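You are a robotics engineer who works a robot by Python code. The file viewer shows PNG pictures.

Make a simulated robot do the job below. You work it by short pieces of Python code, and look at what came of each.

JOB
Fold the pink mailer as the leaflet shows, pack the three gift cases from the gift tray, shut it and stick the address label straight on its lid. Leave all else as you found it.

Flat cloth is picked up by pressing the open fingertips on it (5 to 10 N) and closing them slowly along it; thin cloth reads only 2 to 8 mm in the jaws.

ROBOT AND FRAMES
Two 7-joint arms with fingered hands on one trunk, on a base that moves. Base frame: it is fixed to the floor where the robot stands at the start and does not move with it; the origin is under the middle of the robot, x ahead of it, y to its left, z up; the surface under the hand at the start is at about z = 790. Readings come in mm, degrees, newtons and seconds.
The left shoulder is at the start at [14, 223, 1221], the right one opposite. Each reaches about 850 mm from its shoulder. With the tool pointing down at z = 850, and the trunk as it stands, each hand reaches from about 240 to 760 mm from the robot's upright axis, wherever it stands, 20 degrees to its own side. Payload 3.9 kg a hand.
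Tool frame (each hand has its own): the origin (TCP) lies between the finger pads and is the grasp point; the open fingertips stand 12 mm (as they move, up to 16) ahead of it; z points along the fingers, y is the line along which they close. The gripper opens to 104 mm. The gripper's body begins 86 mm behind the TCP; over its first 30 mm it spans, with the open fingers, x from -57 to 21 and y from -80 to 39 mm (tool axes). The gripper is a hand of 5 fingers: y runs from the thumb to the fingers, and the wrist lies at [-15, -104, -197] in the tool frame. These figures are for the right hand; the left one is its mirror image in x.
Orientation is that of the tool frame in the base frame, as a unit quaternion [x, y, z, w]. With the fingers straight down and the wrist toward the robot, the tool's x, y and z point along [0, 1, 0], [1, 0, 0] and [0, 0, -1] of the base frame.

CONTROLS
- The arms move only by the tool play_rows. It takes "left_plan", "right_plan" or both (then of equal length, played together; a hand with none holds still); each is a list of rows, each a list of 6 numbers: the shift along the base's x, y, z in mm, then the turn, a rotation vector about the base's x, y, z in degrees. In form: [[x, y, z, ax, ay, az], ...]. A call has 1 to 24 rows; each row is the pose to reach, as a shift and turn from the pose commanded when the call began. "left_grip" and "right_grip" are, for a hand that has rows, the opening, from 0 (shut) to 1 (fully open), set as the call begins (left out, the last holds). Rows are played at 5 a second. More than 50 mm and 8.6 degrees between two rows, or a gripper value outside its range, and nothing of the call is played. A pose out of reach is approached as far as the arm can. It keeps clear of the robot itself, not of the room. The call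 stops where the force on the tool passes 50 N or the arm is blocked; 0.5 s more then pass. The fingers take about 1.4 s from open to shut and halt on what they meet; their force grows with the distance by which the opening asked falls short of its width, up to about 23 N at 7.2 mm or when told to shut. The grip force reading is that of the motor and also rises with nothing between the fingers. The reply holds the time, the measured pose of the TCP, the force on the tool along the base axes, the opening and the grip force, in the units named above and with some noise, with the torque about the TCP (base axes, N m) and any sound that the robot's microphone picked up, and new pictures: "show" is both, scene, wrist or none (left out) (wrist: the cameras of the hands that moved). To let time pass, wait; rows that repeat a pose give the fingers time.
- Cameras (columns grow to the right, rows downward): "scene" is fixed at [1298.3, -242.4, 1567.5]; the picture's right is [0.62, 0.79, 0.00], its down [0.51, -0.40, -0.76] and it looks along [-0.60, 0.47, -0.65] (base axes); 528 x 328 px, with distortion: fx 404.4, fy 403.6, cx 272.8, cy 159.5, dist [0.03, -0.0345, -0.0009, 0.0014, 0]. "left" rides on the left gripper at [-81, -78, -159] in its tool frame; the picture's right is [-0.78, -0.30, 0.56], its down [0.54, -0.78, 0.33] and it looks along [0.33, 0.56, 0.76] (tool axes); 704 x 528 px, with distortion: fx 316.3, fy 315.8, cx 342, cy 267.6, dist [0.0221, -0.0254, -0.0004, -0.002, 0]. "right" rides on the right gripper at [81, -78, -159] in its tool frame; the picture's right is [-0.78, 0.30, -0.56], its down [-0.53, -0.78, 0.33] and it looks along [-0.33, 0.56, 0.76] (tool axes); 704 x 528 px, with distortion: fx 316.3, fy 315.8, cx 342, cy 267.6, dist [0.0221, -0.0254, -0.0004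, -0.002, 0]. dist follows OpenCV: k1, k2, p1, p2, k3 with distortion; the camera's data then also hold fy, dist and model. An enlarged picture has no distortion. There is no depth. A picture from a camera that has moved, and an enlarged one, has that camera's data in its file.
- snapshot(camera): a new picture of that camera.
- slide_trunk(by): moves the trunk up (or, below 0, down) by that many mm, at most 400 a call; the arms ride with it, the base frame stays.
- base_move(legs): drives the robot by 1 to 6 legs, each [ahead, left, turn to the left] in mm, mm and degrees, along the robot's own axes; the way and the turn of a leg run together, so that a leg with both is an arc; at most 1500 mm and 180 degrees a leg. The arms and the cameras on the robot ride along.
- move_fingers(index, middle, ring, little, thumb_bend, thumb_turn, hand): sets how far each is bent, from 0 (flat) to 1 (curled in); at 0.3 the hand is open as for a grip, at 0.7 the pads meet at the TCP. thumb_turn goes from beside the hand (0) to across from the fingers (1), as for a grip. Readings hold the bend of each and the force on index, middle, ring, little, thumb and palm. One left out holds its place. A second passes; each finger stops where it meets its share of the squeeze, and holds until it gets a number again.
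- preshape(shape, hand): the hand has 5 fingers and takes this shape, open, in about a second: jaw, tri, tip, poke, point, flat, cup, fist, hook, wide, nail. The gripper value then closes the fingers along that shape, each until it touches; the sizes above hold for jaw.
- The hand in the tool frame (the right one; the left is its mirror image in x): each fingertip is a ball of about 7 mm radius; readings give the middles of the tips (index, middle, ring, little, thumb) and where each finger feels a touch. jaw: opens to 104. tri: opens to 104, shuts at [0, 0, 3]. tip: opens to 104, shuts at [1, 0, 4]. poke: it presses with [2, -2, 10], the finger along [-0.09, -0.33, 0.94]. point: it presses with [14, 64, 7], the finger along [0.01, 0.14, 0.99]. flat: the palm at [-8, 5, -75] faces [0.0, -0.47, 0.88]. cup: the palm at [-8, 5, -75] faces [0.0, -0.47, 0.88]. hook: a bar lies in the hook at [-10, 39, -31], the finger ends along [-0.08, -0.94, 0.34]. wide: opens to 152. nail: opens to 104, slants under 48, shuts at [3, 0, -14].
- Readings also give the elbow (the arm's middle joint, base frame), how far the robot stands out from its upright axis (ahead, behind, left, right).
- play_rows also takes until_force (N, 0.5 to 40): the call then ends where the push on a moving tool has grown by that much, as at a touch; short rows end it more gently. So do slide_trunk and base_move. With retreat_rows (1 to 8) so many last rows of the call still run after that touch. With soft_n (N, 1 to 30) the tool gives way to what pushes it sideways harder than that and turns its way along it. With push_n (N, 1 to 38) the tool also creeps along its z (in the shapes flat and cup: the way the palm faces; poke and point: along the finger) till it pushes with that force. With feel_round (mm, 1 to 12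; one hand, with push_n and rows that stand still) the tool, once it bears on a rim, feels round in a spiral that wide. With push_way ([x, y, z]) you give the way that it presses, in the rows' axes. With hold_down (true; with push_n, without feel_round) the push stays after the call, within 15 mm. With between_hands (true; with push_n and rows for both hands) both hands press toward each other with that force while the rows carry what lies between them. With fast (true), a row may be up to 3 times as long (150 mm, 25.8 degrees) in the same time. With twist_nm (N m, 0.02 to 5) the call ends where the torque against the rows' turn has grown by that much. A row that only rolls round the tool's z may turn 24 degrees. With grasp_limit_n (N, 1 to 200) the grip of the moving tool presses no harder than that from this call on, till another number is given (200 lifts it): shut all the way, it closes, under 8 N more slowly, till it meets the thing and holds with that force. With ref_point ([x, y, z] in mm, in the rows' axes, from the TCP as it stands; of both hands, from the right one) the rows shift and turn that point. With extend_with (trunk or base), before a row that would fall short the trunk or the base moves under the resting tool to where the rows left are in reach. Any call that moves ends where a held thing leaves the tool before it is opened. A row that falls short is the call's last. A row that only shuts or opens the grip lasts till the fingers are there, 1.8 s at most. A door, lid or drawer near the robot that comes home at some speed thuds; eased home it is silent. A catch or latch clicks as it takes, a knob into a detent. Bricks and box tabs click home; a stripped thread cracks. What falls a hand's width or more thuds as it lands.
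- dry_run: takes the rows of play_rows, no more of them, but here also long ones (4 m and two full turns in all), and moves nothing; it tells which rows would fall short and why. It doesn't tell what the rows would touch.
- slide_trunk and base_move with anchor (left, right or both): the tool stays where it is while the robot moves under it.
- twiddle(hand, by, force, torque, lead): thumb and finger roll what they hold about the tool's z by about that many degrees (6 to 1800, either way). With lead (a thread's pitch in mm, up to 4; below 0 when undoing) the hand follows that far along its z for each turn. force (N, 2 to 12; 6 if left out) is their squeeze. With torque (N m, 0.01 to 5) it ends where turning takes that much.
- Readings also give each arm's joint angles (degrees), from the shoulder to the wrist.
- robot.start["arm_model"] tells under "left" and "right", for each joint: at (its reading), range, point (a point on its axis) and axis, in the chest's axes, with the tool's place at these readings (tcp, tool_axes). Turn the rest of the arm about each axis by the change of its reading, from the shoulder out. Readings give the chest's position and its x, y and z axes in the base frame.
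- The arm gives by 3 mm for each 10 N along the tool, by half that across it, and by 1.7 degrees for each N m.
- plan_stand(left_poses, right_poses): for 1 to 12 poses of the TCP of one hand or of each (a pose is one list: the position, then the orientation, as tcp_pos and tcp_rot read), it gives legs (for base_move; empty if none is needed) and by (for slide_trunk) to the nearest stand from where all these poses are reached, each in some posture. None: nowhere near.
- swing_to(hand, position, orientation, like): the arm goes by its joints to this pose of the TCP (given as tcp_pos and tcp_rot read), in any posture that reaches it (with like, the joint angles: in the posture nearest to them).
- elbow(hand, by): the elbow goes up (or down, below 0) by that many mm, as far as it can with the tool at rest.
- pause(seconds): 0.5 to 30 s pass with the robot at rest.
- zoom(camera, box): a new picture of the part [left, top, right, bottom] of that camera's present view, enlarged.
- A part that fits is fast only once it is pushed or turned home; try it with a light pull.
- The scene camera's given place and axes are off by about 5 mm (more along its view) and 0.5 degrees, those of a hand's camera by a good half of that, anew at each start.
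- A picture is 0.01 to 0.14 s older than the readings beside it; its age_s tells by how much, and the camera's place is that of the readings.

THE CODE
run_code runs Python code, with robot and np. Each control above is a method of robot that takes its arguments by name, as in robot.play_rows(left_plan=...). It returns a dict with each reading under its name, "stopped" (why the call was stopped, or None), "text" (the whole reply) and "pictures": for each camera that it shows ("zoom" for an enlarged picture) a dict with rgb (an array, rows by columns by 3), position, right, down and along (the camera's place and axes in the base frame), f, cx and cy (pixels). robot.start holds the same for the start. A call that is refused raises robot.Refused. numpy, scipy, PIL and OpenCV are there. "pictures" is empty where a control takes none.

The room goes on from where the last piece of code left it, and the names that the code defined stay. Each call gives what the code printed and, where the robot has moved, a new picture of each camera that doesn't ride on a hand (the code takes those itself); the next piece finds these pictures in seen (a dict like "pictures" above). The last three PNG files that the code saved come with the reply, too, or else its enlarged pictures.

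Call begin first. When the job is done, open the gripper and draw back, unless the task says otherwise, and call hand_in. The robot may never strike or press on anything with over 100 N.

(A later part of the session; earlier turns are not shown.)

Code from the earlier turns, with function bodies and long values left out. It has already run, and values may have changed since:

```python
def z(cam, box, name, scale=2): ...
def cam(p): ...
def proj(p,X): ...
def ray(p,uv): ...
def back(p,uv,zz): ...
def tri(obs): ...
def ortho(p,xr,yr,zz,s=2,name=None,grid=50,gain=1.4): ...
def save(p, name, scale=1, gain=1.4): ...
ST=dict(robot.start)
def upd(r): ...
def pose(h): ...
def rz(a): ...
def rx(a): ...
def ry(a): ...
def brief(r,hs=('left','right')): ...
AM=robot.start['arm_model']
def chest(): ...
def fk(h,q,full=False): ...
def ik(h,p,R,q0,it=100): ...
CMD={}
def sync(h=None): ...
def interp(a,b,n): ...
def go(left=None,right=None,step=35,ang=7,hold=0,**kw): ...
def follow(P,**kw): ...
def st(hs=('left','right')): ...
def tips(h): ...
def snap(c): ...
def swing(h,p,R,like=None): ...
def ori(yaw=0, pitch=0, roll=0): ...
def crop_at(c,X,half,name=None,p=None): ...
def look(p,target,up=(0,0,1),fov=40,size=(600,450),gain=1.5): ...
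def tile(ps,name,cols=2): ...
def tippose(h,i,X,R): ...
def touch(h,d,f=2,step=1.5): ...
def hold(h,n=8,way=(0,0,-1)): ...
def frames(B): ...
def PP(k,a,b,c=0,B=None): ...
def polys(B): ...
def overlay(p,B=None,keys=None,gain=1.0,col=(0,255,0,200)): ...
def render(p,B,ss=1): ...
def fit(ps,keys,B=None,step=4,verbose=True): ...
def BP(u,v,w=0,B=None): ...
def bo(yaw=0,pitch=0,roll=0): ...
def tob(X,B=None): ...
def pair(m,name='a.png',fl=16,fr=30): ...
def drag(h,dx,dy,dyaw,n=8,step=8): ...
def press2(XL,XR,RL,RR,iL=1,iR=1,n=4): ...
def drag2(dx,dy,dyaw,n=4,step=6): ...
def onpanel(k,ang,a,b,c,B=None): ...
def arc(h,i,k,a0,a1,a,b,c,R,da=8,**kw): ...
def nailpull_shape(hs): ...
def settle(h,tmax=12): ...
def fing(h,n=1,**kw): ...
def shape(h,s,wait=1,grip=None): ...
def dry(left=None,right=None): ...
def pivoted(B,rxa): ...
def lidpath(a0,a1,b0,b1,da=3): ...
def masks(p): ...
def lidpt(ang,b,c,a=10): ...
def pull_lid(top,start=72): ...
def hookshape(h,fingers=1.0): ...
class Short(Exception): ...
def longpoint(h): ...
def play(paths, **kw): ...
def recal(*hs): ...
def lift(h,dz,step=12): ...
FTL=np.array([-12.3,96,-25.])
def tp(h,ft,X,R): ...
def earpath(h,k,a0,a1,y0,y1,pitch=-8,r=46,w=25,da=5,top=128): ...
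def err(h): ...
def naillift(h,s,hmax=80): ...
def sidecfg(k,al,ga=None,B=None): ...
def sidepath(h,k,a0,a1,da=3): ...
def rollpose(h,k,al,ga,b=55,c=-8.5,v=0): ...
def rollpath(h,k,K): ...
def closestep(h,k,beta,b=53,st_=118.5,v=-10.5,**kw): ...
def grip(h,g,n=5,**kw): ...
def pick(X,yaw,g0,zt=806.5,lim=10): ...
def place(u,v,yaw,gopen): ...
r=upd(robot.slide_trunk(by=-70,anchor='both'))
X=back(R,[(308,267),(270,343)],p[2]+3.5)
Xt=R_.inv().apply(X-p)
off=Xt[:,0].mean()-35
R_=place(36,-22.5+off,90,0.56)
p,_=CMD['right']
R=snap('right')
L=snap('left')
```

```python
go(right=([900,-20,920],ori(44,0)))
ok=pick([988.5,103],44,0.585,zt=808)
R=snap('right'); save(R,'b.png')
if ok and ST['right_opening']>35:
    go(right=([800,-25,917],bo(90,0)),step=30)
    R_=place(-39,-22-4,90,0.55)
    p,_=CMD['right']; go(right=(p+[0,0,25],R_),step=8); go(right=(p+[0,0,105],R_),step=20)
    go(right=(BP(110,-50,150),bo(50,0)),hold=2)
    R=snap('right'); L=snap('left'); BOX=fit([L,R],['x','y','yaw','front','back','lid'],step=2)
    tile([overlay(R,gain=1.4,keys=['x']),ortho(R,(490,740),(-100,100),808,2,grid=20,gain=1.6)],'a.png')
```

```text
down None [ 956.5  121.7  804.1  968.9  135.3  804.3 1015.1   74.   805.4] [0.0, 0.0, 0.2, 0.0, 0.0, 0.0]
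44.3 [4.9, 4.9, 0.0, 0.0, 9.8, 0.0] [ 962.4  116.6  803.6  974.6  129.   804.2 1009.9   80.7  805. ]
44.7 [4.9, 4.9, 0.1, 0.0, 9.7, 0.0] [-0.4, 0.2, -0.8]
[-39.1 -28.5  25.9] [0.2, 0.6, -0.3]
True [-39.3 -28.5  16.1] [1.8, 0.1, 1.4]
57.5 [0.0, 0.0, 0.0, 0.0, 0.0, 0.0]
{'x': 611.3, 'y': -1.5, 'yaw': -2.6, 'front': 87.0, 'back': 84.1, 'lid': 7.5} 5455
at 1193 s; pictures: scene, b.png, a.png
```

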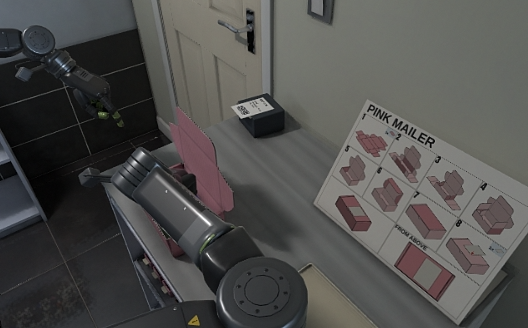

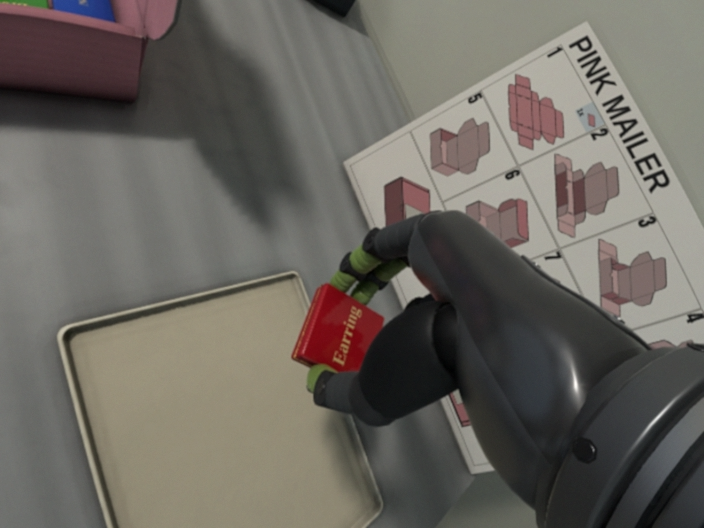

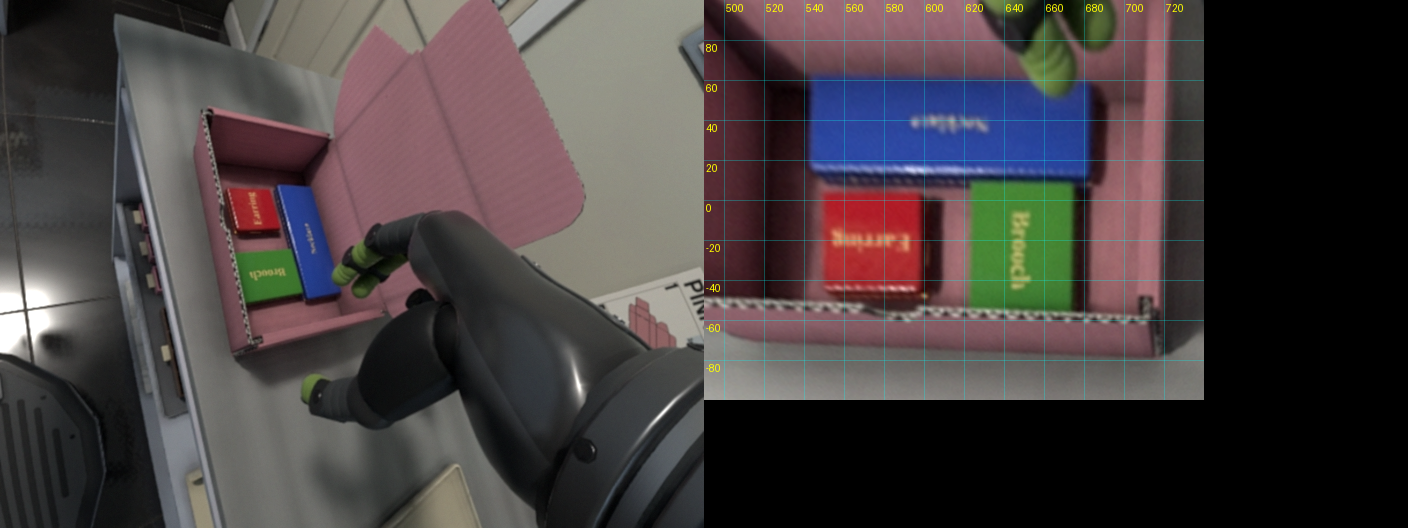

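```python
go(right=([980,-90,960],ori(40,0)),left=([600,-130,960],ori(-45,0)))
r=upd(robot.base_move(legs=[[0,190,0]])); print(r['robot x, y, heading'],r['stopped']); recal()
shape('left','jaw',grip=0.35); shape('right','jaw',grip=0.4)
go(left=(BP(-190,-50,150),bo(-60,0)),right=(BP(190,-50,150),bo(60,0)),hold=2)
R=snap('right'); L=snap('left'); BOX=fit([L,R],['x','y','yaw','front','back','lid'],B=dict(BOX,tuck=2),step=2)
def pinchwall(h,v=-28,w=36):
    s=-1 if h=='left' else 1; R_=bo(s*93,0)
    go(**{h:(BP(s*105,v,105),R_)},hold=1); recal(h)
    go(**{h:(BP(s*105,v,w),R_)},step=14,hold=2); print(tob(tips(h))[[0,1,4]].ravel(),ST[h+'_finger forces'])
    grip(h,0,8,grasp_limit_n=16)
    p,_=CMD[h]; play({h:[(p+[0,0,-1.5],R_),(p+[0,0,-3],R_),(p+[0,0,-3],R_)]}); print(ST[h+'_opening'],ST[h+'_finger forces'],ST[h+'_contact_force'])
pinchwall('left')
R=snap('right'); L=snap('left'); BOX=fit([L,R],['x','y','yaw','back','lid'],step=2)
def tuckpose(Lam,phi,lead=8,b=50,a=8):
    B=dict(BOX,lid=Lam-BOX['back'],tuck=phi); X=PP('tuck',a,b,0,B); R_=bo(0,Lam-90+phi+lead)
    return tp('right',np.array([0,0,3.5]),X,R_)
TK=[(91.6,2,6),(101,6,8),(101,30,5),(97,60,0),(91,95,-3)]
dry(right=[(tuckpose(*TK[0])[0]+[0,0,50],tuckpose(*TK[0])[1])]+[tuckpose(*k) for k in TK])
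tile([overlay(L,gain=1.3),overlay(R,gain=1.3)],'a.png')
```

```text
[606.0, -449.1, 89.6] None
{'x': 612.3, 'y': -3.2, 'yaw': -2.6, 'front': 88.0, 'back': 83.7, 'lid': 7.1} 4711
  >> left hand out of reach, approached as far as the arm can: row 4 (row 4: joint 1, 2 at its end (1 is at the shoulder); short by 8.0 mm and 0.0 degrees)
Traceback (most recent call last):
  File "code109", line 10, in pinchwall
    go(**{h:(BP(s*105,v,w),R_)},step=14,hold=2); print(tob(tips(h))[[0,1,4]].ravel(),ST[h+'_finger forces'])
    ~~^^^^^^^^^^^^^^^^^^^^^^^^^^^^^^^^^^^^^^^^^
  File "code9", line 33, in go
    return follow(P,**kw)
  File "code9", line 37, in follow
    r=play({h:P[h][i:i+24] for h in P},**kw)
  File "code63", line 15, in play
    sync(); raise Short('fell short')
            ^^^^^^^^^^^^^^^^^^^^^^^^^
Short: fell short
at 1216 s; pictures: scene
```

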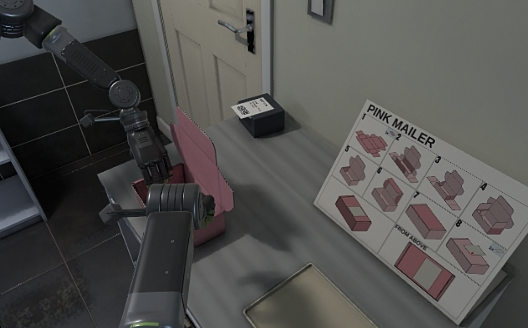

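```python
st()
try:
    go(left=(CMD['left'][0]+[0,0,60],None),step=15)
    go(left=(BP(-220,-60,170),bo(-70,0)),step=25)
except Short: pass
st('left')
r=upd(robot.elbow(hand='left',by=-300)); recal('left'); st('left')
```

```text
left: p=[505.1 -25.  847.9] ypr=[-95.7  -0.2  -0. ] F=[0.4 0.2 0.2] op=36.1 ff=[0.1, 0.1, 0.0, 0.0, 0.1, 0.1] q=[-68 146  41 100 152 -31 -79] elb=[ 217 -153 1234]
right: p=[799.1 -60.9 940.6] ypr=[57.2  0.3  0.1] F=[ 0.3 -0.2 -0.7] op=41.4 ff=[0.0, 0.0, 0.0, 0.0, 0.0, 0.0] q=[ 92  70 -92 126  89 -50  -2] elb=[1135 -297 1150]
left: p=[389.8 -53.  963. ] ypr=[-72.4   0.5   0.2] F=[ 1.3 -0.4  0. ] op=36.1 ff=[0.1, 0.0, 0.0, 0.1, 0.1, 0.0] q=[-38 121  29 117 135 -37 -50] elb=[ 110 -293 1279]
left: p=[390.  -53.9 962.2] ypr=[-72.6   0.4   0.3] F=[ 0.1 -0.9  0.1] op=36.1 ff=[0.1, 0.1, 0.1, 0.0, 0.1, 0.0] q=[-66 110  66 117 115 -51 -36] elb=[  88 -295 1192]
at 1223 s; pictures: scene
```

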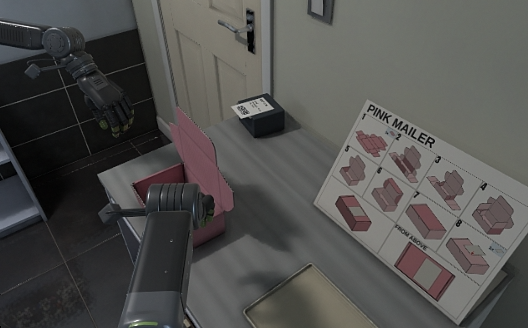

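```python
go(left=([230,-80,1000],ori(-40,0)),right=([900,-60,980],ori(40,0)))
r=upd(robot.slide_trunk(by=65,anchor='both')); recal(); print(r['chest position']); st()
q,e,pts=ik('left',np.array([230,-80,1000]),ori(-40,0),[35,50,-25,110,70,-75,-10]); print(q,e,pts[3])
swing('left',[230,-80,1000],ori(-40,0),q); st('left')
r=upd(robot.elbow(hand='right',by=-90)); recal(); st('right')
```

```text
[608.1, -475.1, 1216.4]
left: p=[230.  -77.7 997.3] ypr=[-39.9  -0.2  -0.1] F=[-0.5 -0.1 -0.1] op=36.1 ff=[0.0, 0.0, 0.1, 0.0, 0.0, 0.0] q=[-51  84  50 116  99 -55 -22] elb=[  59 -437 1196]
right: p=[897.1 -59.1 979.3] ypr=[40.2 -0.2 -0.2] F=[0.4 0.3 0.1] op=41.4 ff=[0.1, 0.0, 0.1, 0.1, 0.0, 0.0] q=[  92   82 -100  122   86  -46    0] elb=[1152 -371 1214]
[-14.   74.6  22.3 115.7  92.3 -67.8 -21.2] 1.977301642720319e-05 [  68.7 -435.3 1135.1]
left: p=[230.  -79.9 999.2] ypr=[-40.   -0.3   0. ] F=[-0.7  0.1  0.6] op=36.1 ff=[0.0, 0.1, 0.1, 0.0, 0.0, 0.1] q=[-12  73  21 116  91 -69 -21] elb=[  71 -434 1129]
right: p=[898.  -60.1 979.4] ypr=[40.2 -0.2 -0.2] F=[ 0.1  0.  -0.2] op=41.4 ff=[0.1, 0.0, 0.0, 0.0, 0.1, 0.0] q=[ 25  72 -23 122  79 -64  -3] elb=[1140 -377 1125]
at 1235 s; pictures: scene
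```

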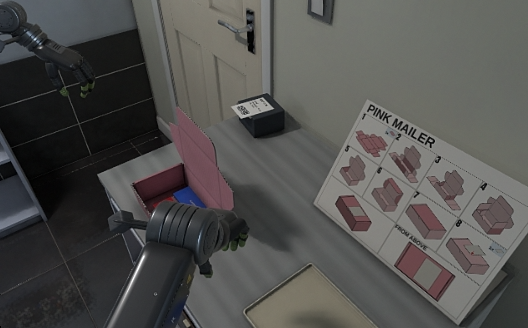

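```python
r=upd(robot.elbow(hand='left',by=-70)); recal('left')
go(left=(BP(-190,-50,150),bo(-60,0)),right=(BP(190,-50,150),bo(60,0)),hold=2); st()
R=snap('right'); L=snap('left'); BOX=fit([L,R],['x','y','yaw','front','back','lid'],step=2)
pinchwall('left'); st('left')
R=snap('right'); L=snap('left'); BOX=fit([L,R],['x','y','yaw','back','lid'],step=2)
def tuckpose(Lam,phi,lead=8,b=50,a=8):
    B=dict(BOX,lid=Lam-BOX['back'],tuck=phi); X=PP('tuck',a,b,0,B); R_=bo(0,Lam-90+phi+lead)
    return tp('right',np.array([0,0,3.5]),X,R_)
TK=[(91.6,2,6),(101,6,8),(101,30,5),(97,60,0),(91,95,-3)]
dry(right=[(tuckpose(*TK[0])[0]+[0,0,50],tuckpose(*TK[0])[1])]+[tuckpose(*k) for k in TK])
tile([overlay(L,gain=1.3),overlay(R,gain=1.3)],'a.png')
```

```text
left: p=[420.  -44.4 941.5] ypr=[-62.7  -0.3  -0. ] F=[-0.5 -0.3  0.1] op=36.1 ff=[0.0, 0.0, 0.0, 0.0, 0.0, 0.0] q=[ 27  43 -21 116  71 -84 -22] elb=[ 166 -307 1007]
right: p=[799.3 -58.  941.5] ypr=[57.5  0.1 -0.1] F=[-0.5  0.7  0.2] op=41.4 ff=[0.1, 0.0, 0.1, 0.0, 0.0, 0.0] q=[ 33  55 -34 121  73 -70 -11] elb=[1094 -322 1059]
{'x': 610.6, 'y': -1.5, 'yaw': -2.3, 'front': 89.5, 'back': 83.7, 'lid': 6.8} 4928
[ -77.8  -36.8   30.9  -76.9  -20.4   31.1 -128.1  -27.9   32.5] [0.0, 0.0, 0.0, 0.0, 0.0, 0.0]
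2.9 [9.0, 4.3, 0.6, 1.5, 15.4, 0.0] [0.1, -0.1, 4.5]
left: p=[506.7 -27.1 826.6] ypr=[-95.3   0.2  -0.1] F=[ 0.1 -0.1  4.5] op=2.9 ff=[9.0, 4.3, 0.6, 1.5, 15.4, 0.0] q=[ 34  28 -38  90  74 -83 -60] elb=[ 244 -255  979]
{'x': 609.7, 'y': -0.9, 'yaw': -2.1, 'back': 83.9, 'lid': 6.5} 8224
every row is in reach
right fingertips at the last pose, as now bent (base frame): [[613.0, 22.0, 1013.0], [630.0, 21.0, 1013.0], [646.0, 17.0, 1014.0], [661.0, 4.0, 1014.0], [618.0, 24.0, 956.0]]
at 1249 s; pictures: scene, a.png
```

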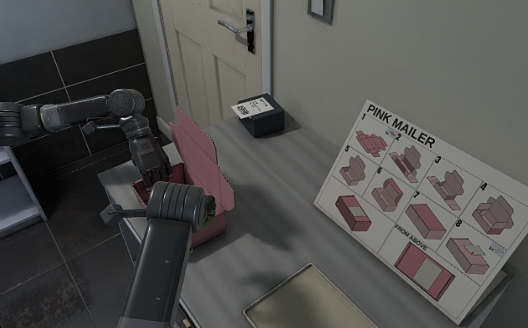

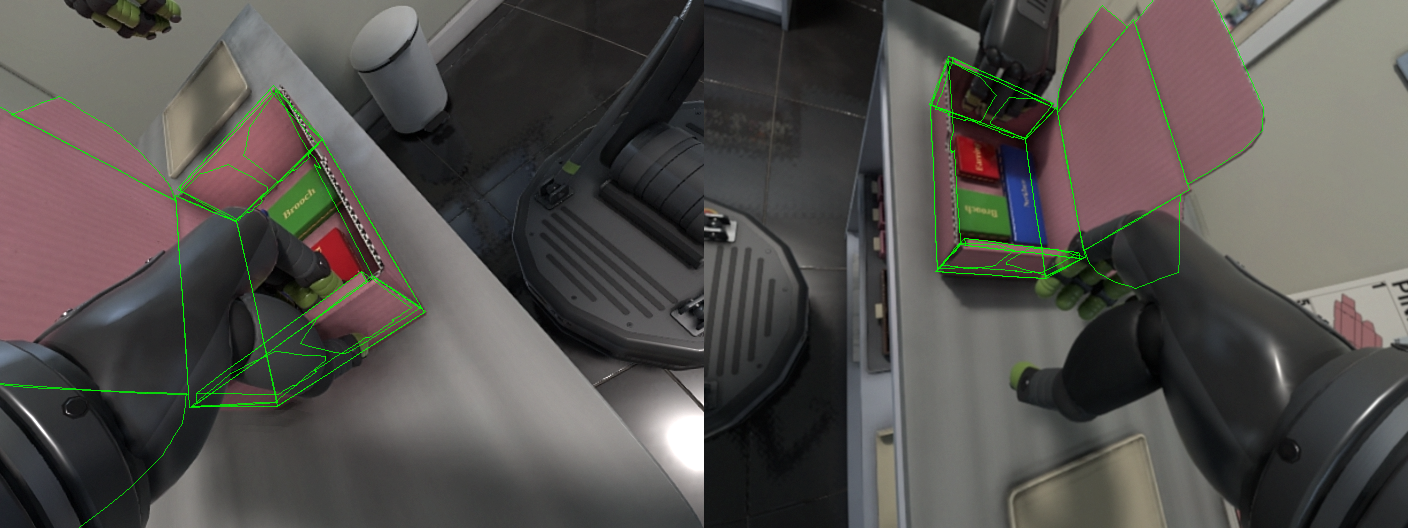

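```python
BOX['front']=85
TK[0]=(BOX['back']+BOX['lid'],2,6)
p0,R0_=tuckpose(*TK[0])
go(right=(p0+[60,-70,55],bo(20,8)),step=30); go(right=(p0+[0,0,50],R0_),hold=1); recal('right')
go(right=(p0,R0_),step=12,hold=1); print(ST['right_finger forces'])
grip('right',0,8,grasp_limit_n=14); print(ST['right_opening'],ST['right_finger forces'],ST['right_contact_force'])
def tuckpath(A,B_):
    n=int(np.ceil(max(abs(B_[0]-A[0])/2,abs(B_[1]-A[1])/4,1))); return [tuckpose(*(np.array(A)+(np.array(B_)-A)*j/n)) for j in range(1,n+1)]
for i in (0,1):
    P=tuckpath(TK[i],TK[i+1]); r=follow({'right':P+P[-1:]}); print(TK[i+1],ST['right_opening'],ST['right_finger forces'],ST['right_contact_force'])
b=dict(BOX,lid=101-BOX['back'],tuck=30)
R=snap('right'); L=snap('left'); S=crop_at('scene',BP(0,40,150),110); tile([overlay(S,b,gain=1.5),overlay(R,b,gain=1.3)],'a.png')
```

```text
[0.0, 0.1, 0.1, 0.1, 0.1, 0.1]
0.0 [6.7, 3.4, 2.4, 1.9, 14.1, 0.0] [-1.7, -0.7, 0.1]
(101, 6, 8) 0.0 [7.1, 3.5, 3.0, 4.1, 15.2, 0.0] [0.9, 0.4, 1.8]
(101, 30, 5) 0.0 [8.1, 3.9, 3.6, 6.3, 16.6, 0.1] [0.8, -2.5, 7.7]
at 1263 s; pictures: scene, a.png
```

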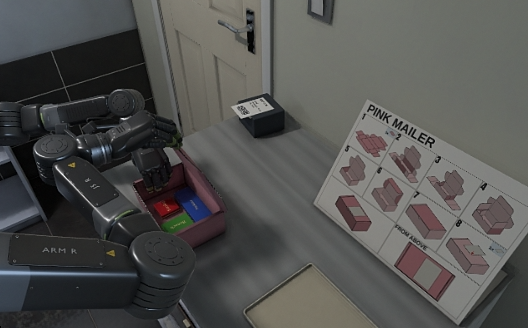

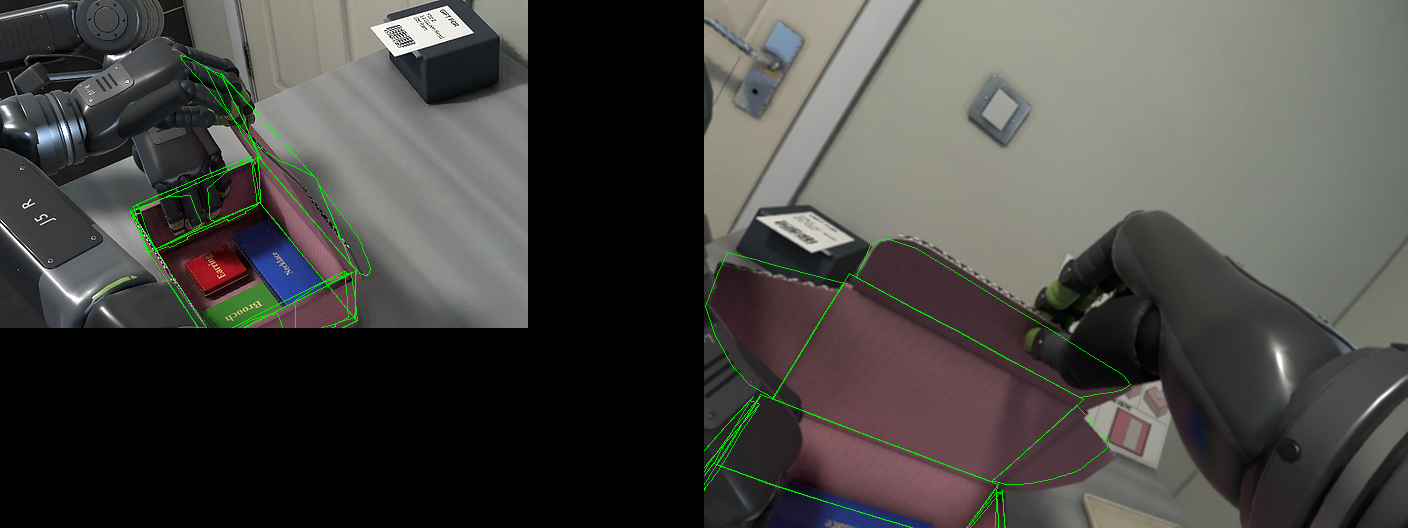

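```python
TK2=[(101,30,5),(96,45,0),(92,65,-3)]
for i in (0,1):
    P=tuckpath(TK2[i],TK2[i+1]); r=follow({'right':P+P[-1:]}); print(TK2[i+1],ST['right_opening'],ST['right_finger forces'],ST['right_contact_force'])
b=dict(BOX,lid=92-BOX['back'],tuck=65)
R=snap('right'); L=snap('left'); S=crop_at('scene',BP(0,40,150),110); tile([overlay(S,b,gain=1.5),overlay(R,b,gain=1.3)],'a.png')
```

```text
>> heard: click, click, click, click
(96, 45, 0) 0.0 [8.9, 4.3, 4.7, 7.5, 15.5, 0.0] [1.2, -3.0, 12.1]
(92, 65, -3) 0.0 [9.3, 5.0, 3.9, 1.3, 13.4, 0.0] [2.0, -2.4, 6.1]
at 1266 s; pictures: scene, a.png
```

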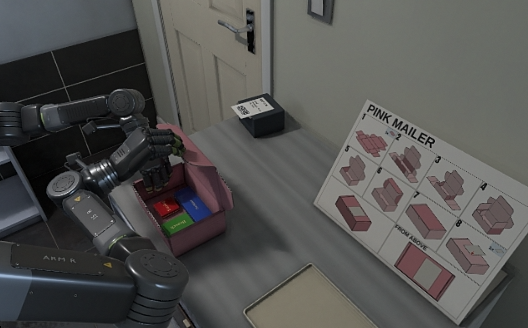

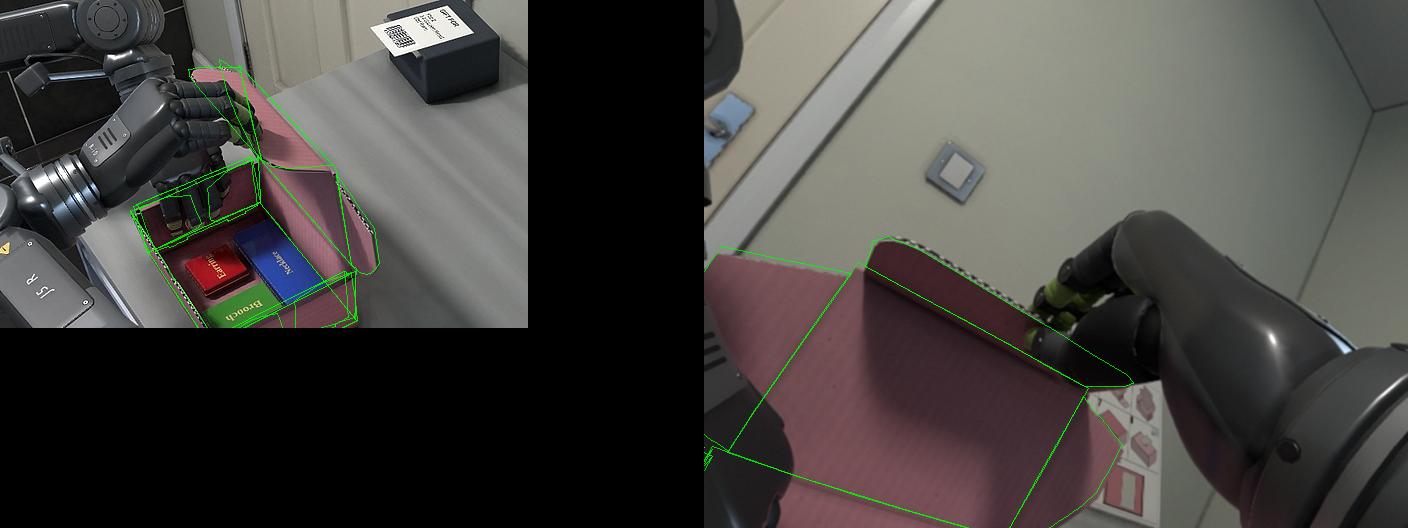

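```python
TK3=[(92,65,-3),(97,80,-8),(98,98,-15)]
for i in (0,1):
    P=tuckpath(TK3[i],TK3[i+1]); r=follow({'right':P+P[-1:]}); print(TK3[i+1],ST['right_opening'],ST['right_finger forces'],ST['right_contact_force'])
b=dict(BOX,lid=98-BOX['back'],tuck=98)
R=snap('right'); L=snap('left'); S=crop_at('scene',BP(0,40,120),100); tile([overlay(S,b,gain=1.5),overlay(R,b,gain=1.3)],'a.png')
save(crop_at('left',BP(100,0,10),70),'b.png',1,2)
```

```text
(97, 80, -8) 0.0 [9.7, 5.0, 3.2, 0.1, 13.2, 0.1] [0.8, -1.5, 5.7]
(98, 98, -15) 0.0 [10.9, 5.2, 2.7, 0.0, 14.1, 0.0] [0.3, -0.6, 3.9]
at 1269 s; pictures: scene, a.png, b.png
```

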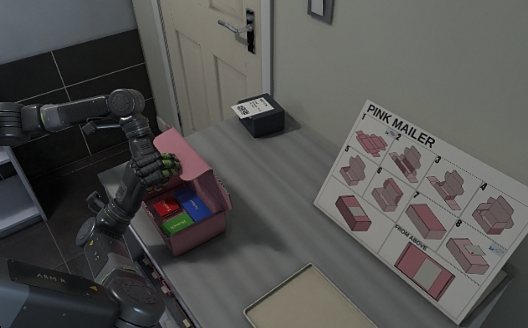

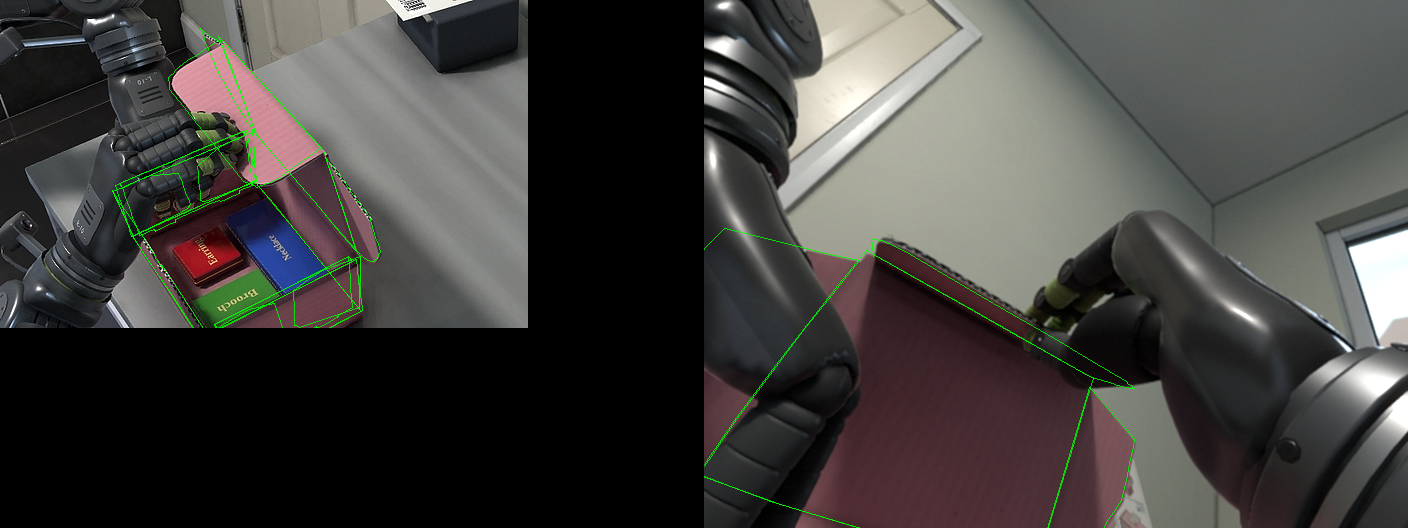

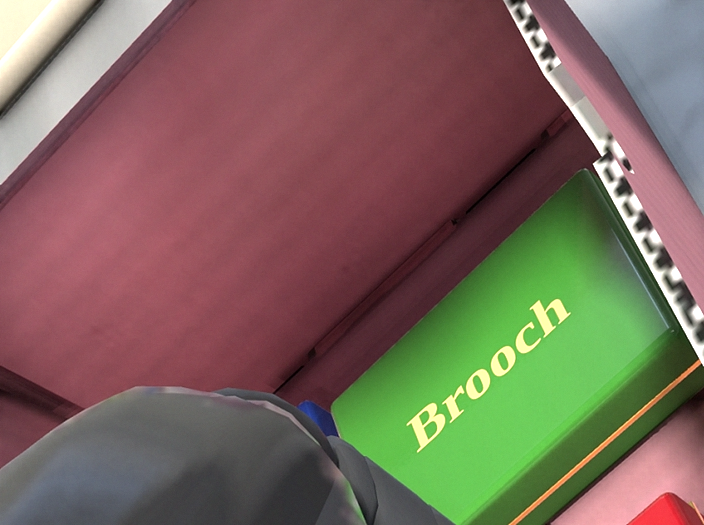

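```python
P=tuckpath((98,98,-15),(94,62,0)); r=follow({'right':P+P[-1:]}); print(ST['right_contact_force'])
grip('right',0.35,6)
p,R_=CMD['right']; go(right=(p-R_.apply([0,0,60]),R_),step=15)
go(right=(BP(170,-90,190),bo(45,20)),hold=1)
go(right=(BP(200,-30,150),bo(65,0)),hold=2); recal('right'); st('right')
R=snap('right'); L=snap('left'); BOX=fit([L,R],['x','y','yaw','back','lid','tuck'],B=dict(BOX,tuck=60),step=2)
tile([overlay(L,gain=1.3),overlay(R,gain=1.3)],'a.png')
tile([overlay(crop_at('left',BP(100,-5,10),65),keys=['x'],gain=2),overlay(crop_at('right',BP(-100,0,20),58),keys=['x'],gain=2.2)],'b.png')
```

```text
[0.1, 0.7, 0.3]
  >> right hand out of reach, approached as far as the arm can: row 5 (row 5: joint 4 at its end (1 is at the shoulder); short by 13.0 mm and 4.0 degrees)
Traceback (most recent call last):
  File "code116", line 5, in <module>
    go(right=(BP(170,-90,190),bo(45,20)),hold=1)
    ~~^^^^^^^^^^^^^^^^^^^^^^^^^^^^^^^^^^^^^^^^^^
  File "code9", line 33, in go
    return follow(P,**kw)
  File "code9", line 37, in follow
    r=play({h:P[h][i:i+24] for h in P},**kw)
  File "code63", line 15, in play
    sync(); raise Short('fell short')
            ^^^^^^^^^^^^^^^^^^^^^^^^^
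Short: fell short
at 1277 s; pictures: scene
```

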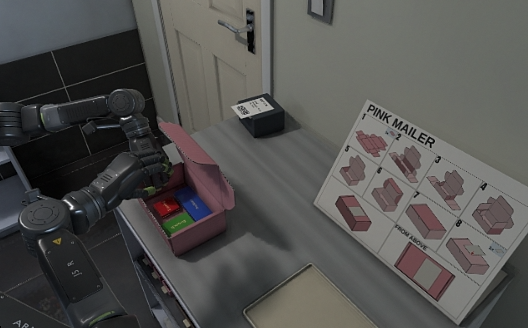

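```python
recal('right'); st('right')
W=[(BP(130,-45,190),bo(45,15)),(BP(200,-30,150),bo(65,0))]
dry(right=W)
for w in W: go(right=w,hold=1,step=25)
recal('right'); st('right')
R=snap('right'); L=snap('left'); BOX=fit([L,R],['x','y','yaw','back','lid','tuck'],B=dict(BOX,tuck=60),step=2)
tile([overlay(L,gain=1.3),overlay(R,gain=1.3)],'a.png')
tile([overlay(crop_at('left',BP(100,-5,10),65),keys=['x'],gain=2),overlay(crop_at('right',BP(-100,0,20),58),keys=['x'],gain=2.2)],'b.png')
```

```text
right: p=[ 684.7  -62.1 1013.6] ypr=[21.9 46.1 -6.6] F=[ 0.8 -0.4  0.4] op=36.3 ff=[0.0, 0.0, 0.0, 0.0, 0.0, 0.0] q=[ 46  47 -86 144 -32 -77  77] elb=[1060 -264 1057]
right hand would fall short: row 1 (row 1: joint 4 at its end (1 is at the shoulder); short by 61.0 mm and 39.0 degrees; another posture of the arm reaches the last pose; with extend_with the robot looks for a place from which the rows are in reach)
right fingertips at the last pose, as now bent (base frame): [[784.0, -34.0, 937.0], [792.0, -18.0, 937.0], [799.0, -2.0, 941.0], [804.0, 12.0, 953.0], [832.0, -51.0, 938.0]]
  >> right hand out of reach, approached as far as the arm can: row 1 (row 1: joint 4 at its end (1 is at the shoulder); short by 8.0 mm and 5.0 degrees)
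Traceback (most recent call last):
  File "code117", line 5, in <module>
    for w in W: go(right=w,hold=1,step=25)
                ~~^^^^^^^^^^^^^^^^^^^^^^^^
  File "code9", line 33, in go
    return follow(P,**kw)
  File "code9", line 37, in follow
    r=play({h:P[h][i:i+24] for h in P},**kw)
  File "code63", line 15, in play
    sync(); raise Short('fell short')
            ^^^^^^^^^^^^^^^^^^^^^^^^^
Short: fell short
at 1280 s; pictures: scene
```

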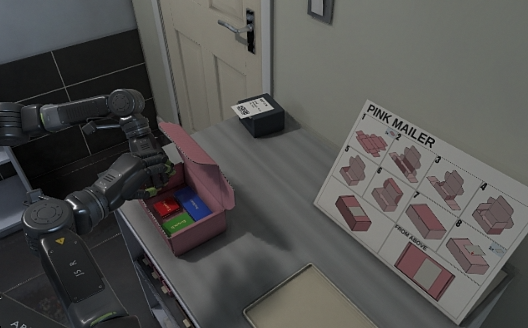

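```python
def wdist(h,p,R_):
    c,C_=chest(); sh=C_@np.array(AM[h]['point'][1])+c
    return np.linalg.norm(np.array(p)+R_.apply([15 if h=='left' else -15,-104,-197])-sh)
recal('right'); print(wdist('right',*CMD['right']))
p,R_=CMD['right']
W=[(p+[20,15,-70],R_),(BP(170,-30,135),bo(50,20)),(BP(200,-30,145),bo(65,0))]
print([round(wdist('right',*w)) for w in W]); dry(right=W)
for w in W: go(right=w,hold=1,step=25)
recal('right'); st('right')
R=snap('right'); L=snap('left'); BOX=fit([L,R],['x','y','yaw','back','lid','tuck'],B=dict(BOX,tuck=60),step=2)
tile([overlay(L,gain=1.3),overlay(R,gain=1.3)],'a.png')
tile([overlay(crop_at('left',BP(100,-5,10),65),keys=['x'],gain=2),overlay(crop_at('right',BP(-100,0,20),58),keys=['x'],gain=2.2)],'b.png')
```

```text
236.8972784040345
[289, 341, 382]
every row is in reach
right fingertips at the last pose, as now bent (base frame): [[782.0, -33.0, 932.0], [790.0, -17.0, 932.0], [797.0, -2.0, 936.0], [802.0, 13.0, 948.0], [831.0, -50.0, 933.0]]
right: p=[807.  -37.2 936.9] ypr=[63.   0.1  0.1] F=[ 0.   0.8 -0.1] op=36.3 ff=[0.1, 0.0, 0.0, 0.1, 0.0, 0.0] q=[ 114   57 -136  113  108  -26  -25] elb=[1102 -254 1281]
{'x': 607.6, 'y': 1.0, 'yaw': -1.6, 'back': 84.3, 'lid': 6.4, 'tuck': 60.2} 4937
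at 1290 s; pictures: scene, a.png, b.png
```

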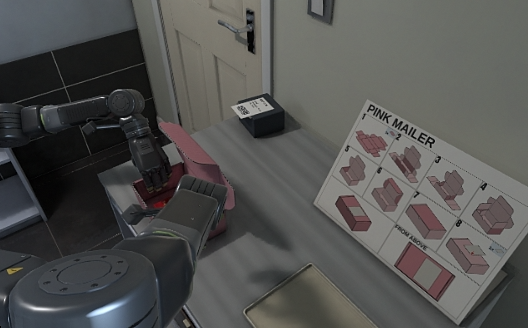

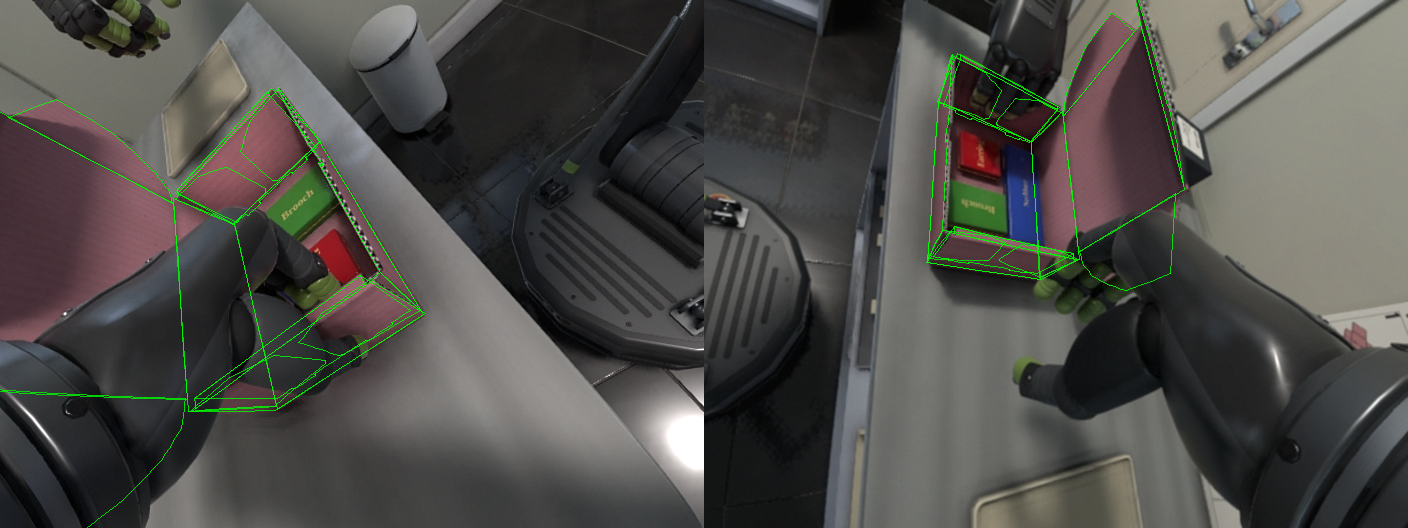

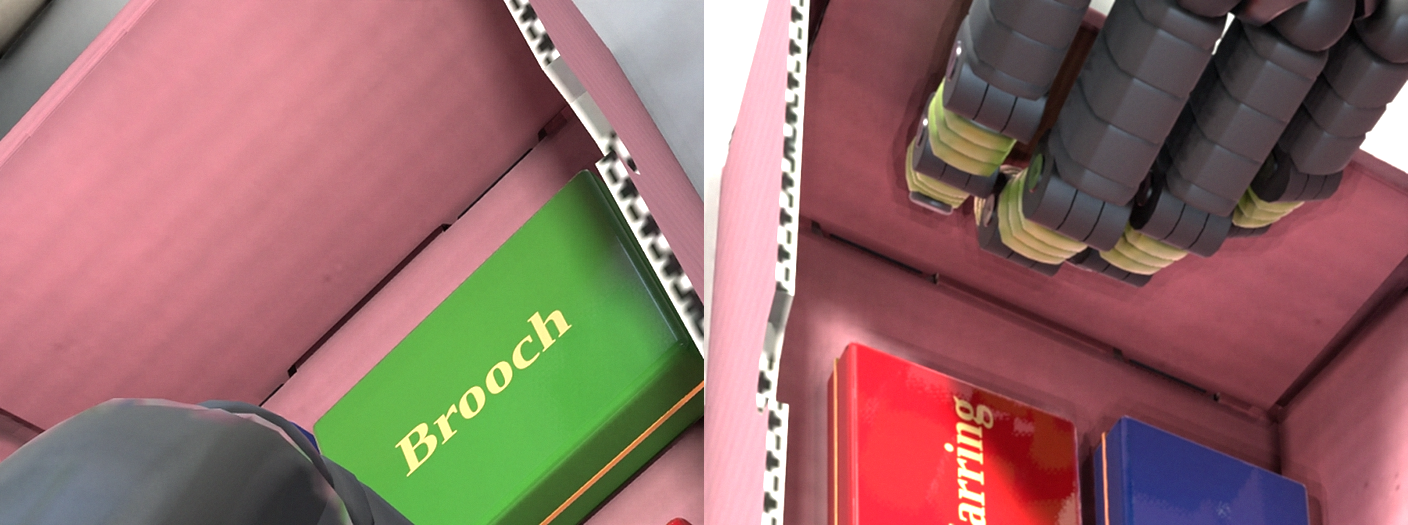

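```python
go(right=(BP(270,-30,145),bo(65,0)))
r=upd(robot.elbow(hand='right',by=-220)); recal('right'); st('right')
longpoint('right')
DK=np.array([(-25,84,6.4),(0,84,6.4),(15,90,8),(40,91,14),(60,90,13),(90,86,7),(124,84,3),(140,84,1)])
def dustcfg(k,d):
    b=dict(BOX); b[k]=d; b['back']=float(np.interp(d,DK[:,0],DK[:,1])); b['lid']=float(np.interp(d,DK[:,0],DK[:,2])); return b
def dustX(k,d,t=48): return PP(k,67,t,-8.5,dustcfg(k,d))
def dustR(k,d): 
    s=1 if k=='dr' else -1; return bo(s*(92-32*np.clip(d/124,0,1)),12)
FTR=FTL*[-1,1,1]
W=[tp('right',FTR,BP(215,40,135),bo(80,10)),tp('right',FTR,BP(205,105,135),dustR('dr',0)),tp('right',FTR,dustX('dr',-25),dustR('dr',0))]
dry(right=W+[tp('right',FTR,dustX('dr',d),dustR('dr',d)) for d in (0,30,60,90,124)])
```

```text
right: p=[874.5 -38.4 935.7] ypr=[63.4 -0.1 -0.1] F=[ 0.4  0.3 -0.6] op=36.3 ff=[0.1, 0.0, 0.0, 0.0, 0.2, 0.0] q=[ 23  48 -12 109  78 -85 -36] elb=[1076 -334 1020]
[[9.9, 82.5, -9.9], [-9.5, -6.2, -57.9], [-25.6, -10.1, -62.7], [-37.2, -10.4, -66.8], [17.3, 31.2, -27.6]]
every row is in reach
right fingertips at the last pose, as now bent (base frame): [[699.0, 30.0, 912.0], [792.0, -5.0, 940.0], [804.0, 6.0, 945.0], [811.0, 16.0, 949.0], [741.0, -5.0, 918.0]]
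at 1303 s; pictures: scene
```

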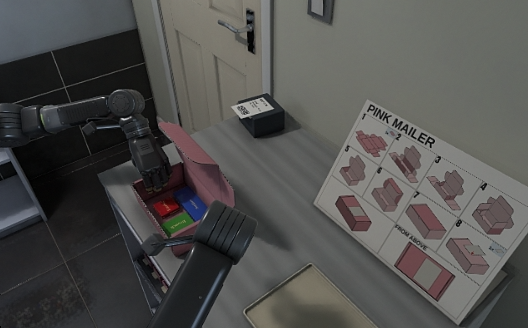

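```python
fing('right',index=0); upd(robot.pause(seconds=2)); print(ST['right_fingertips'][0])
for w in W: go(right=w,step=25)
recal('right')
def dustsweep(h,k,ds,ft0):
    ft=ft0.copy()
    for d in ds:
        ftm=np.array(ST[h+'_fingertips'][0]); ft=0.4*ft+0.6*ftm
        r=go(**{h:tp(h,ft,dustX(k,d),dustR(k,d))},step=5,ang=2,hold=1)
        print(d,tob(tips(h)[0]),tob(dustX(k,d)),ST[h+'_finger forces'][0],ST[h+'_contact_force'])
    return ft
ft=dustsweep('right','dr',[-5,10,22,35,48,60,75,90],FTR)
b=dustcfg('dr',90); R=snap('right'); L=snap('left'); tile([overlay(L,b,gain=1.3),overlay(R,b,gain=1.3)],'a.png')
```

```text
[9.9, 82.5, -9.9]
-5 [150.6  86.7 128.5] [144.6  86.7 135.7] 0.0 [0.3, 0.3, 0.1]
10 [148.2  62.8 135. ] [146.2  63.4 135.7] 0.4 [0.1, -0.3, 0.7]
22 [137.9  42.4 145.8] [145.2  45.4 133.2] 1.4 [0.9, 1.4, -0.9]
35 [137.7  31.5 136.7] [141.7  30.6 129.3] 1.0 [1.7, 1.1, 0.8]
48 [140.1  21.4 126.5] [135.9  21.1 126.6] 2.6 [0.9, 2.6, 0.6]
60 [132.5  16.  126.7] [128.9  15.9 125.9] 3.7 [2.5, 1.7, 1.7]
75 [123.9  14.6 127.3] [118.1  16.6 129.2] 4.1 [2.0, 2.4, 2.4]
90 [109.1  19.8 132.8] [106.   20.7 133.2] 3.0 [1.4, 2.0, 2.2]
at 1326 s; pictures: scene, a.png
```

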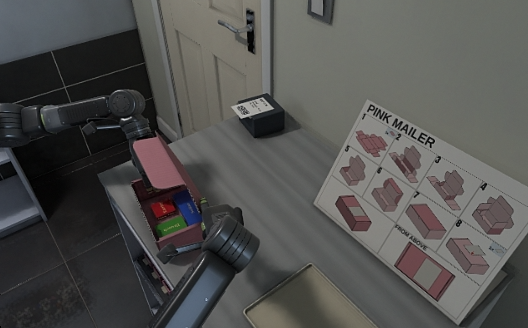

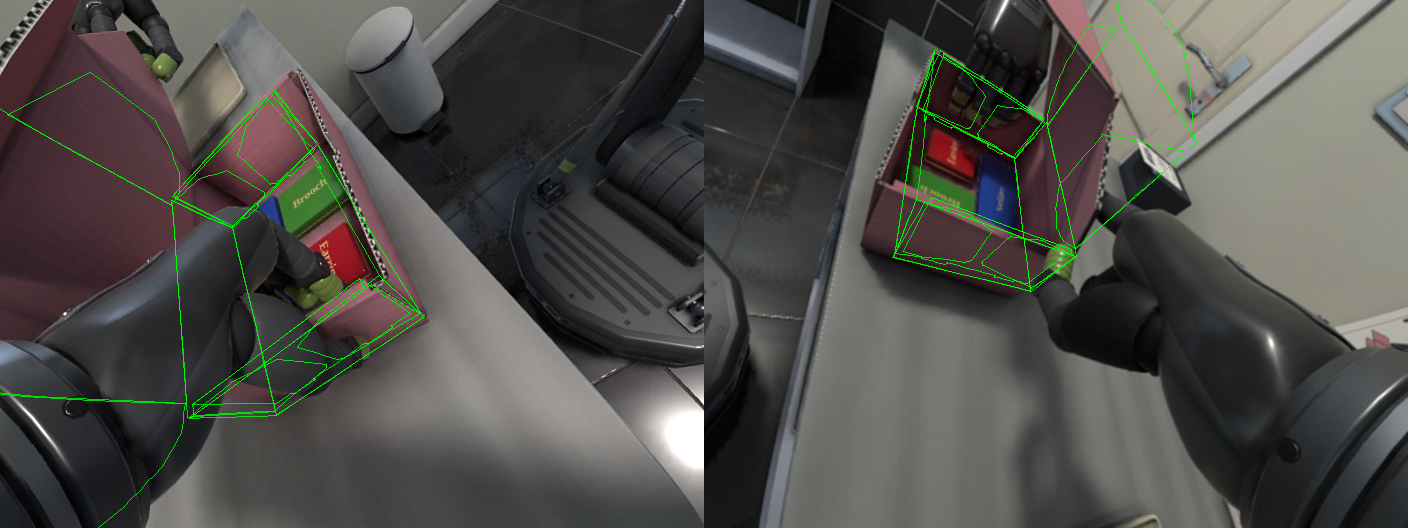

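```python
R_=CMD['right'][1]
go(right=tippose('right',0,BP(135,55,138),R_),step=6)
go(right=tippose('right',0,BP(190,80,138),R_),step=10)
go(right=(BP(230,-30,150),bo(65,0)),hold=2); recal('right')
R=snap('right'); L=snap('left'); BOX=fit([L,R],['x','y','yaw','back','lid','dr','tuck'],B=dict(BOX,yaw=-6,y=-10,back=90,lid=10,dr=10),step=3)
tile([overlay(L,gain=1.3),overlay(R,gain=1.3)],'a.png'); st()
```

```text
{'x': 611.5, 'y': -9.1, 'yaw': -5.6, 'back': 95.8, 'lid': 8.5, 'dr': 16.2, 'tuck': 30.0} 15242
left: p=[506.5 -27.5 825.6] ypr=[-95.5   0.   -0.2] F=[-1.5 -1.5  4.5] op=0.6 ff=[6.6, 2.8, 1.5, 4.2, 15.8, 0.0] q=[ 34  27 -37  90  73 -83 -61] elb=[ 248 -258  978]
right: p=[839.4 -36.3 939.3] ypr=[63.3  0.3  0.1] F=[ 1.   1.3 -0.8] op=55.9 ff=[1.4, 0.0, 0.1, 0.1, 0.1, 0.1] q=[ 26  44 -15 111  74 -86 -31] elb=[1057 -319 1007]
at 1335 s; pictures: scene, a.png
```

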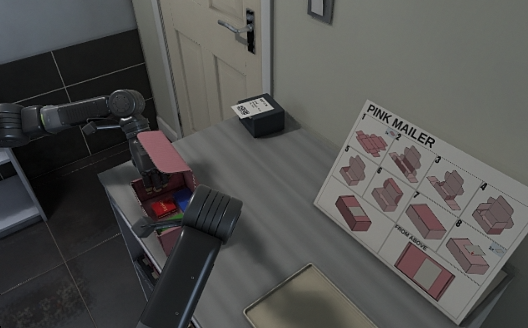

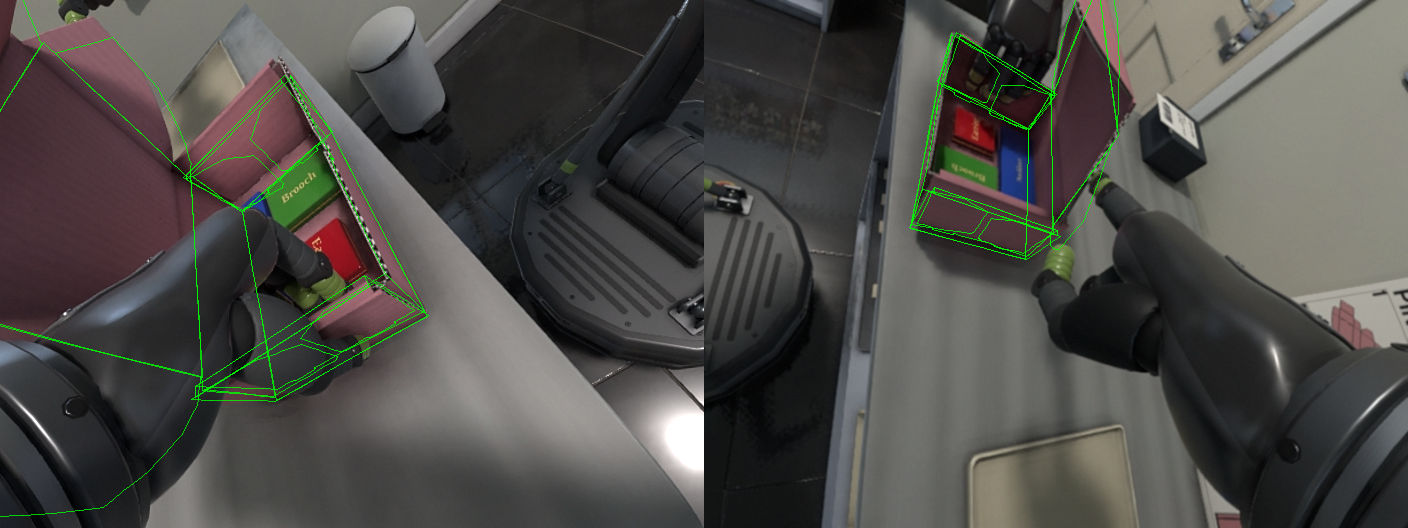

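```python
p,R_=CMD['right']
go(right=(p+[15,45,0],R_),step=8,hold=1); print(ST['right_finger forces'])
go(right=(p+[75,45,0],R_),step=12,hold=1); print(ST['right_finger forces'])
go(right=(p+[70,-20,0],R_),step=20,hold=2); print(ST['right_finger forces'])
R=snap('right'); L=snap('left'); BOX=fit([L,R],['x','y','yaw','back','lid','dr'],B=dict(BOX,tuck=58,back=90,lid=10,dr=8),step=3)
tile([overlay(L,gain=1.3),overlay(R,gain=1.3)],'a.png'); st()
```

```text
[0.0, 0.1, 0.0, 0.1, 0.0, 0.1]
[0.0, 0.0, 0.1, 0.0, 0.0, 0.0]
[0.1, 0.0, 0.1, 0.0, 0.1, 0.0]
{'x': 609.6, 'y': -4.6, 'yaw': -2.9, 'back': 94.9, 'lid': 4.1, 'dr': 8.1} 9026
left: p=[506.8 -27.5 825.3] ypr=[-95.4   0.   -0.3] F=[-0.6 -1.3  3.8] op=1.7 ff=[7.5, 3.0, 0.8, 3.2, 15.1, 0.1] q=[ 34  27 -37  90  73 -83 -60] elb=[ 248 -258  978]
right: p=[908.  -57.5 939.5] ypr=[63.8  0.2 -0.1] F=[ 0.3 -0.1 -0.5] op=52.1 ff=[0.1, 0.0, 0.1, 0.0, 0.1, 0.0] q=[ 17  51  -5 110  82 -86 -40] elb=[1087 -363 1029]
at 1339 s; pictures: scene, a.png
```

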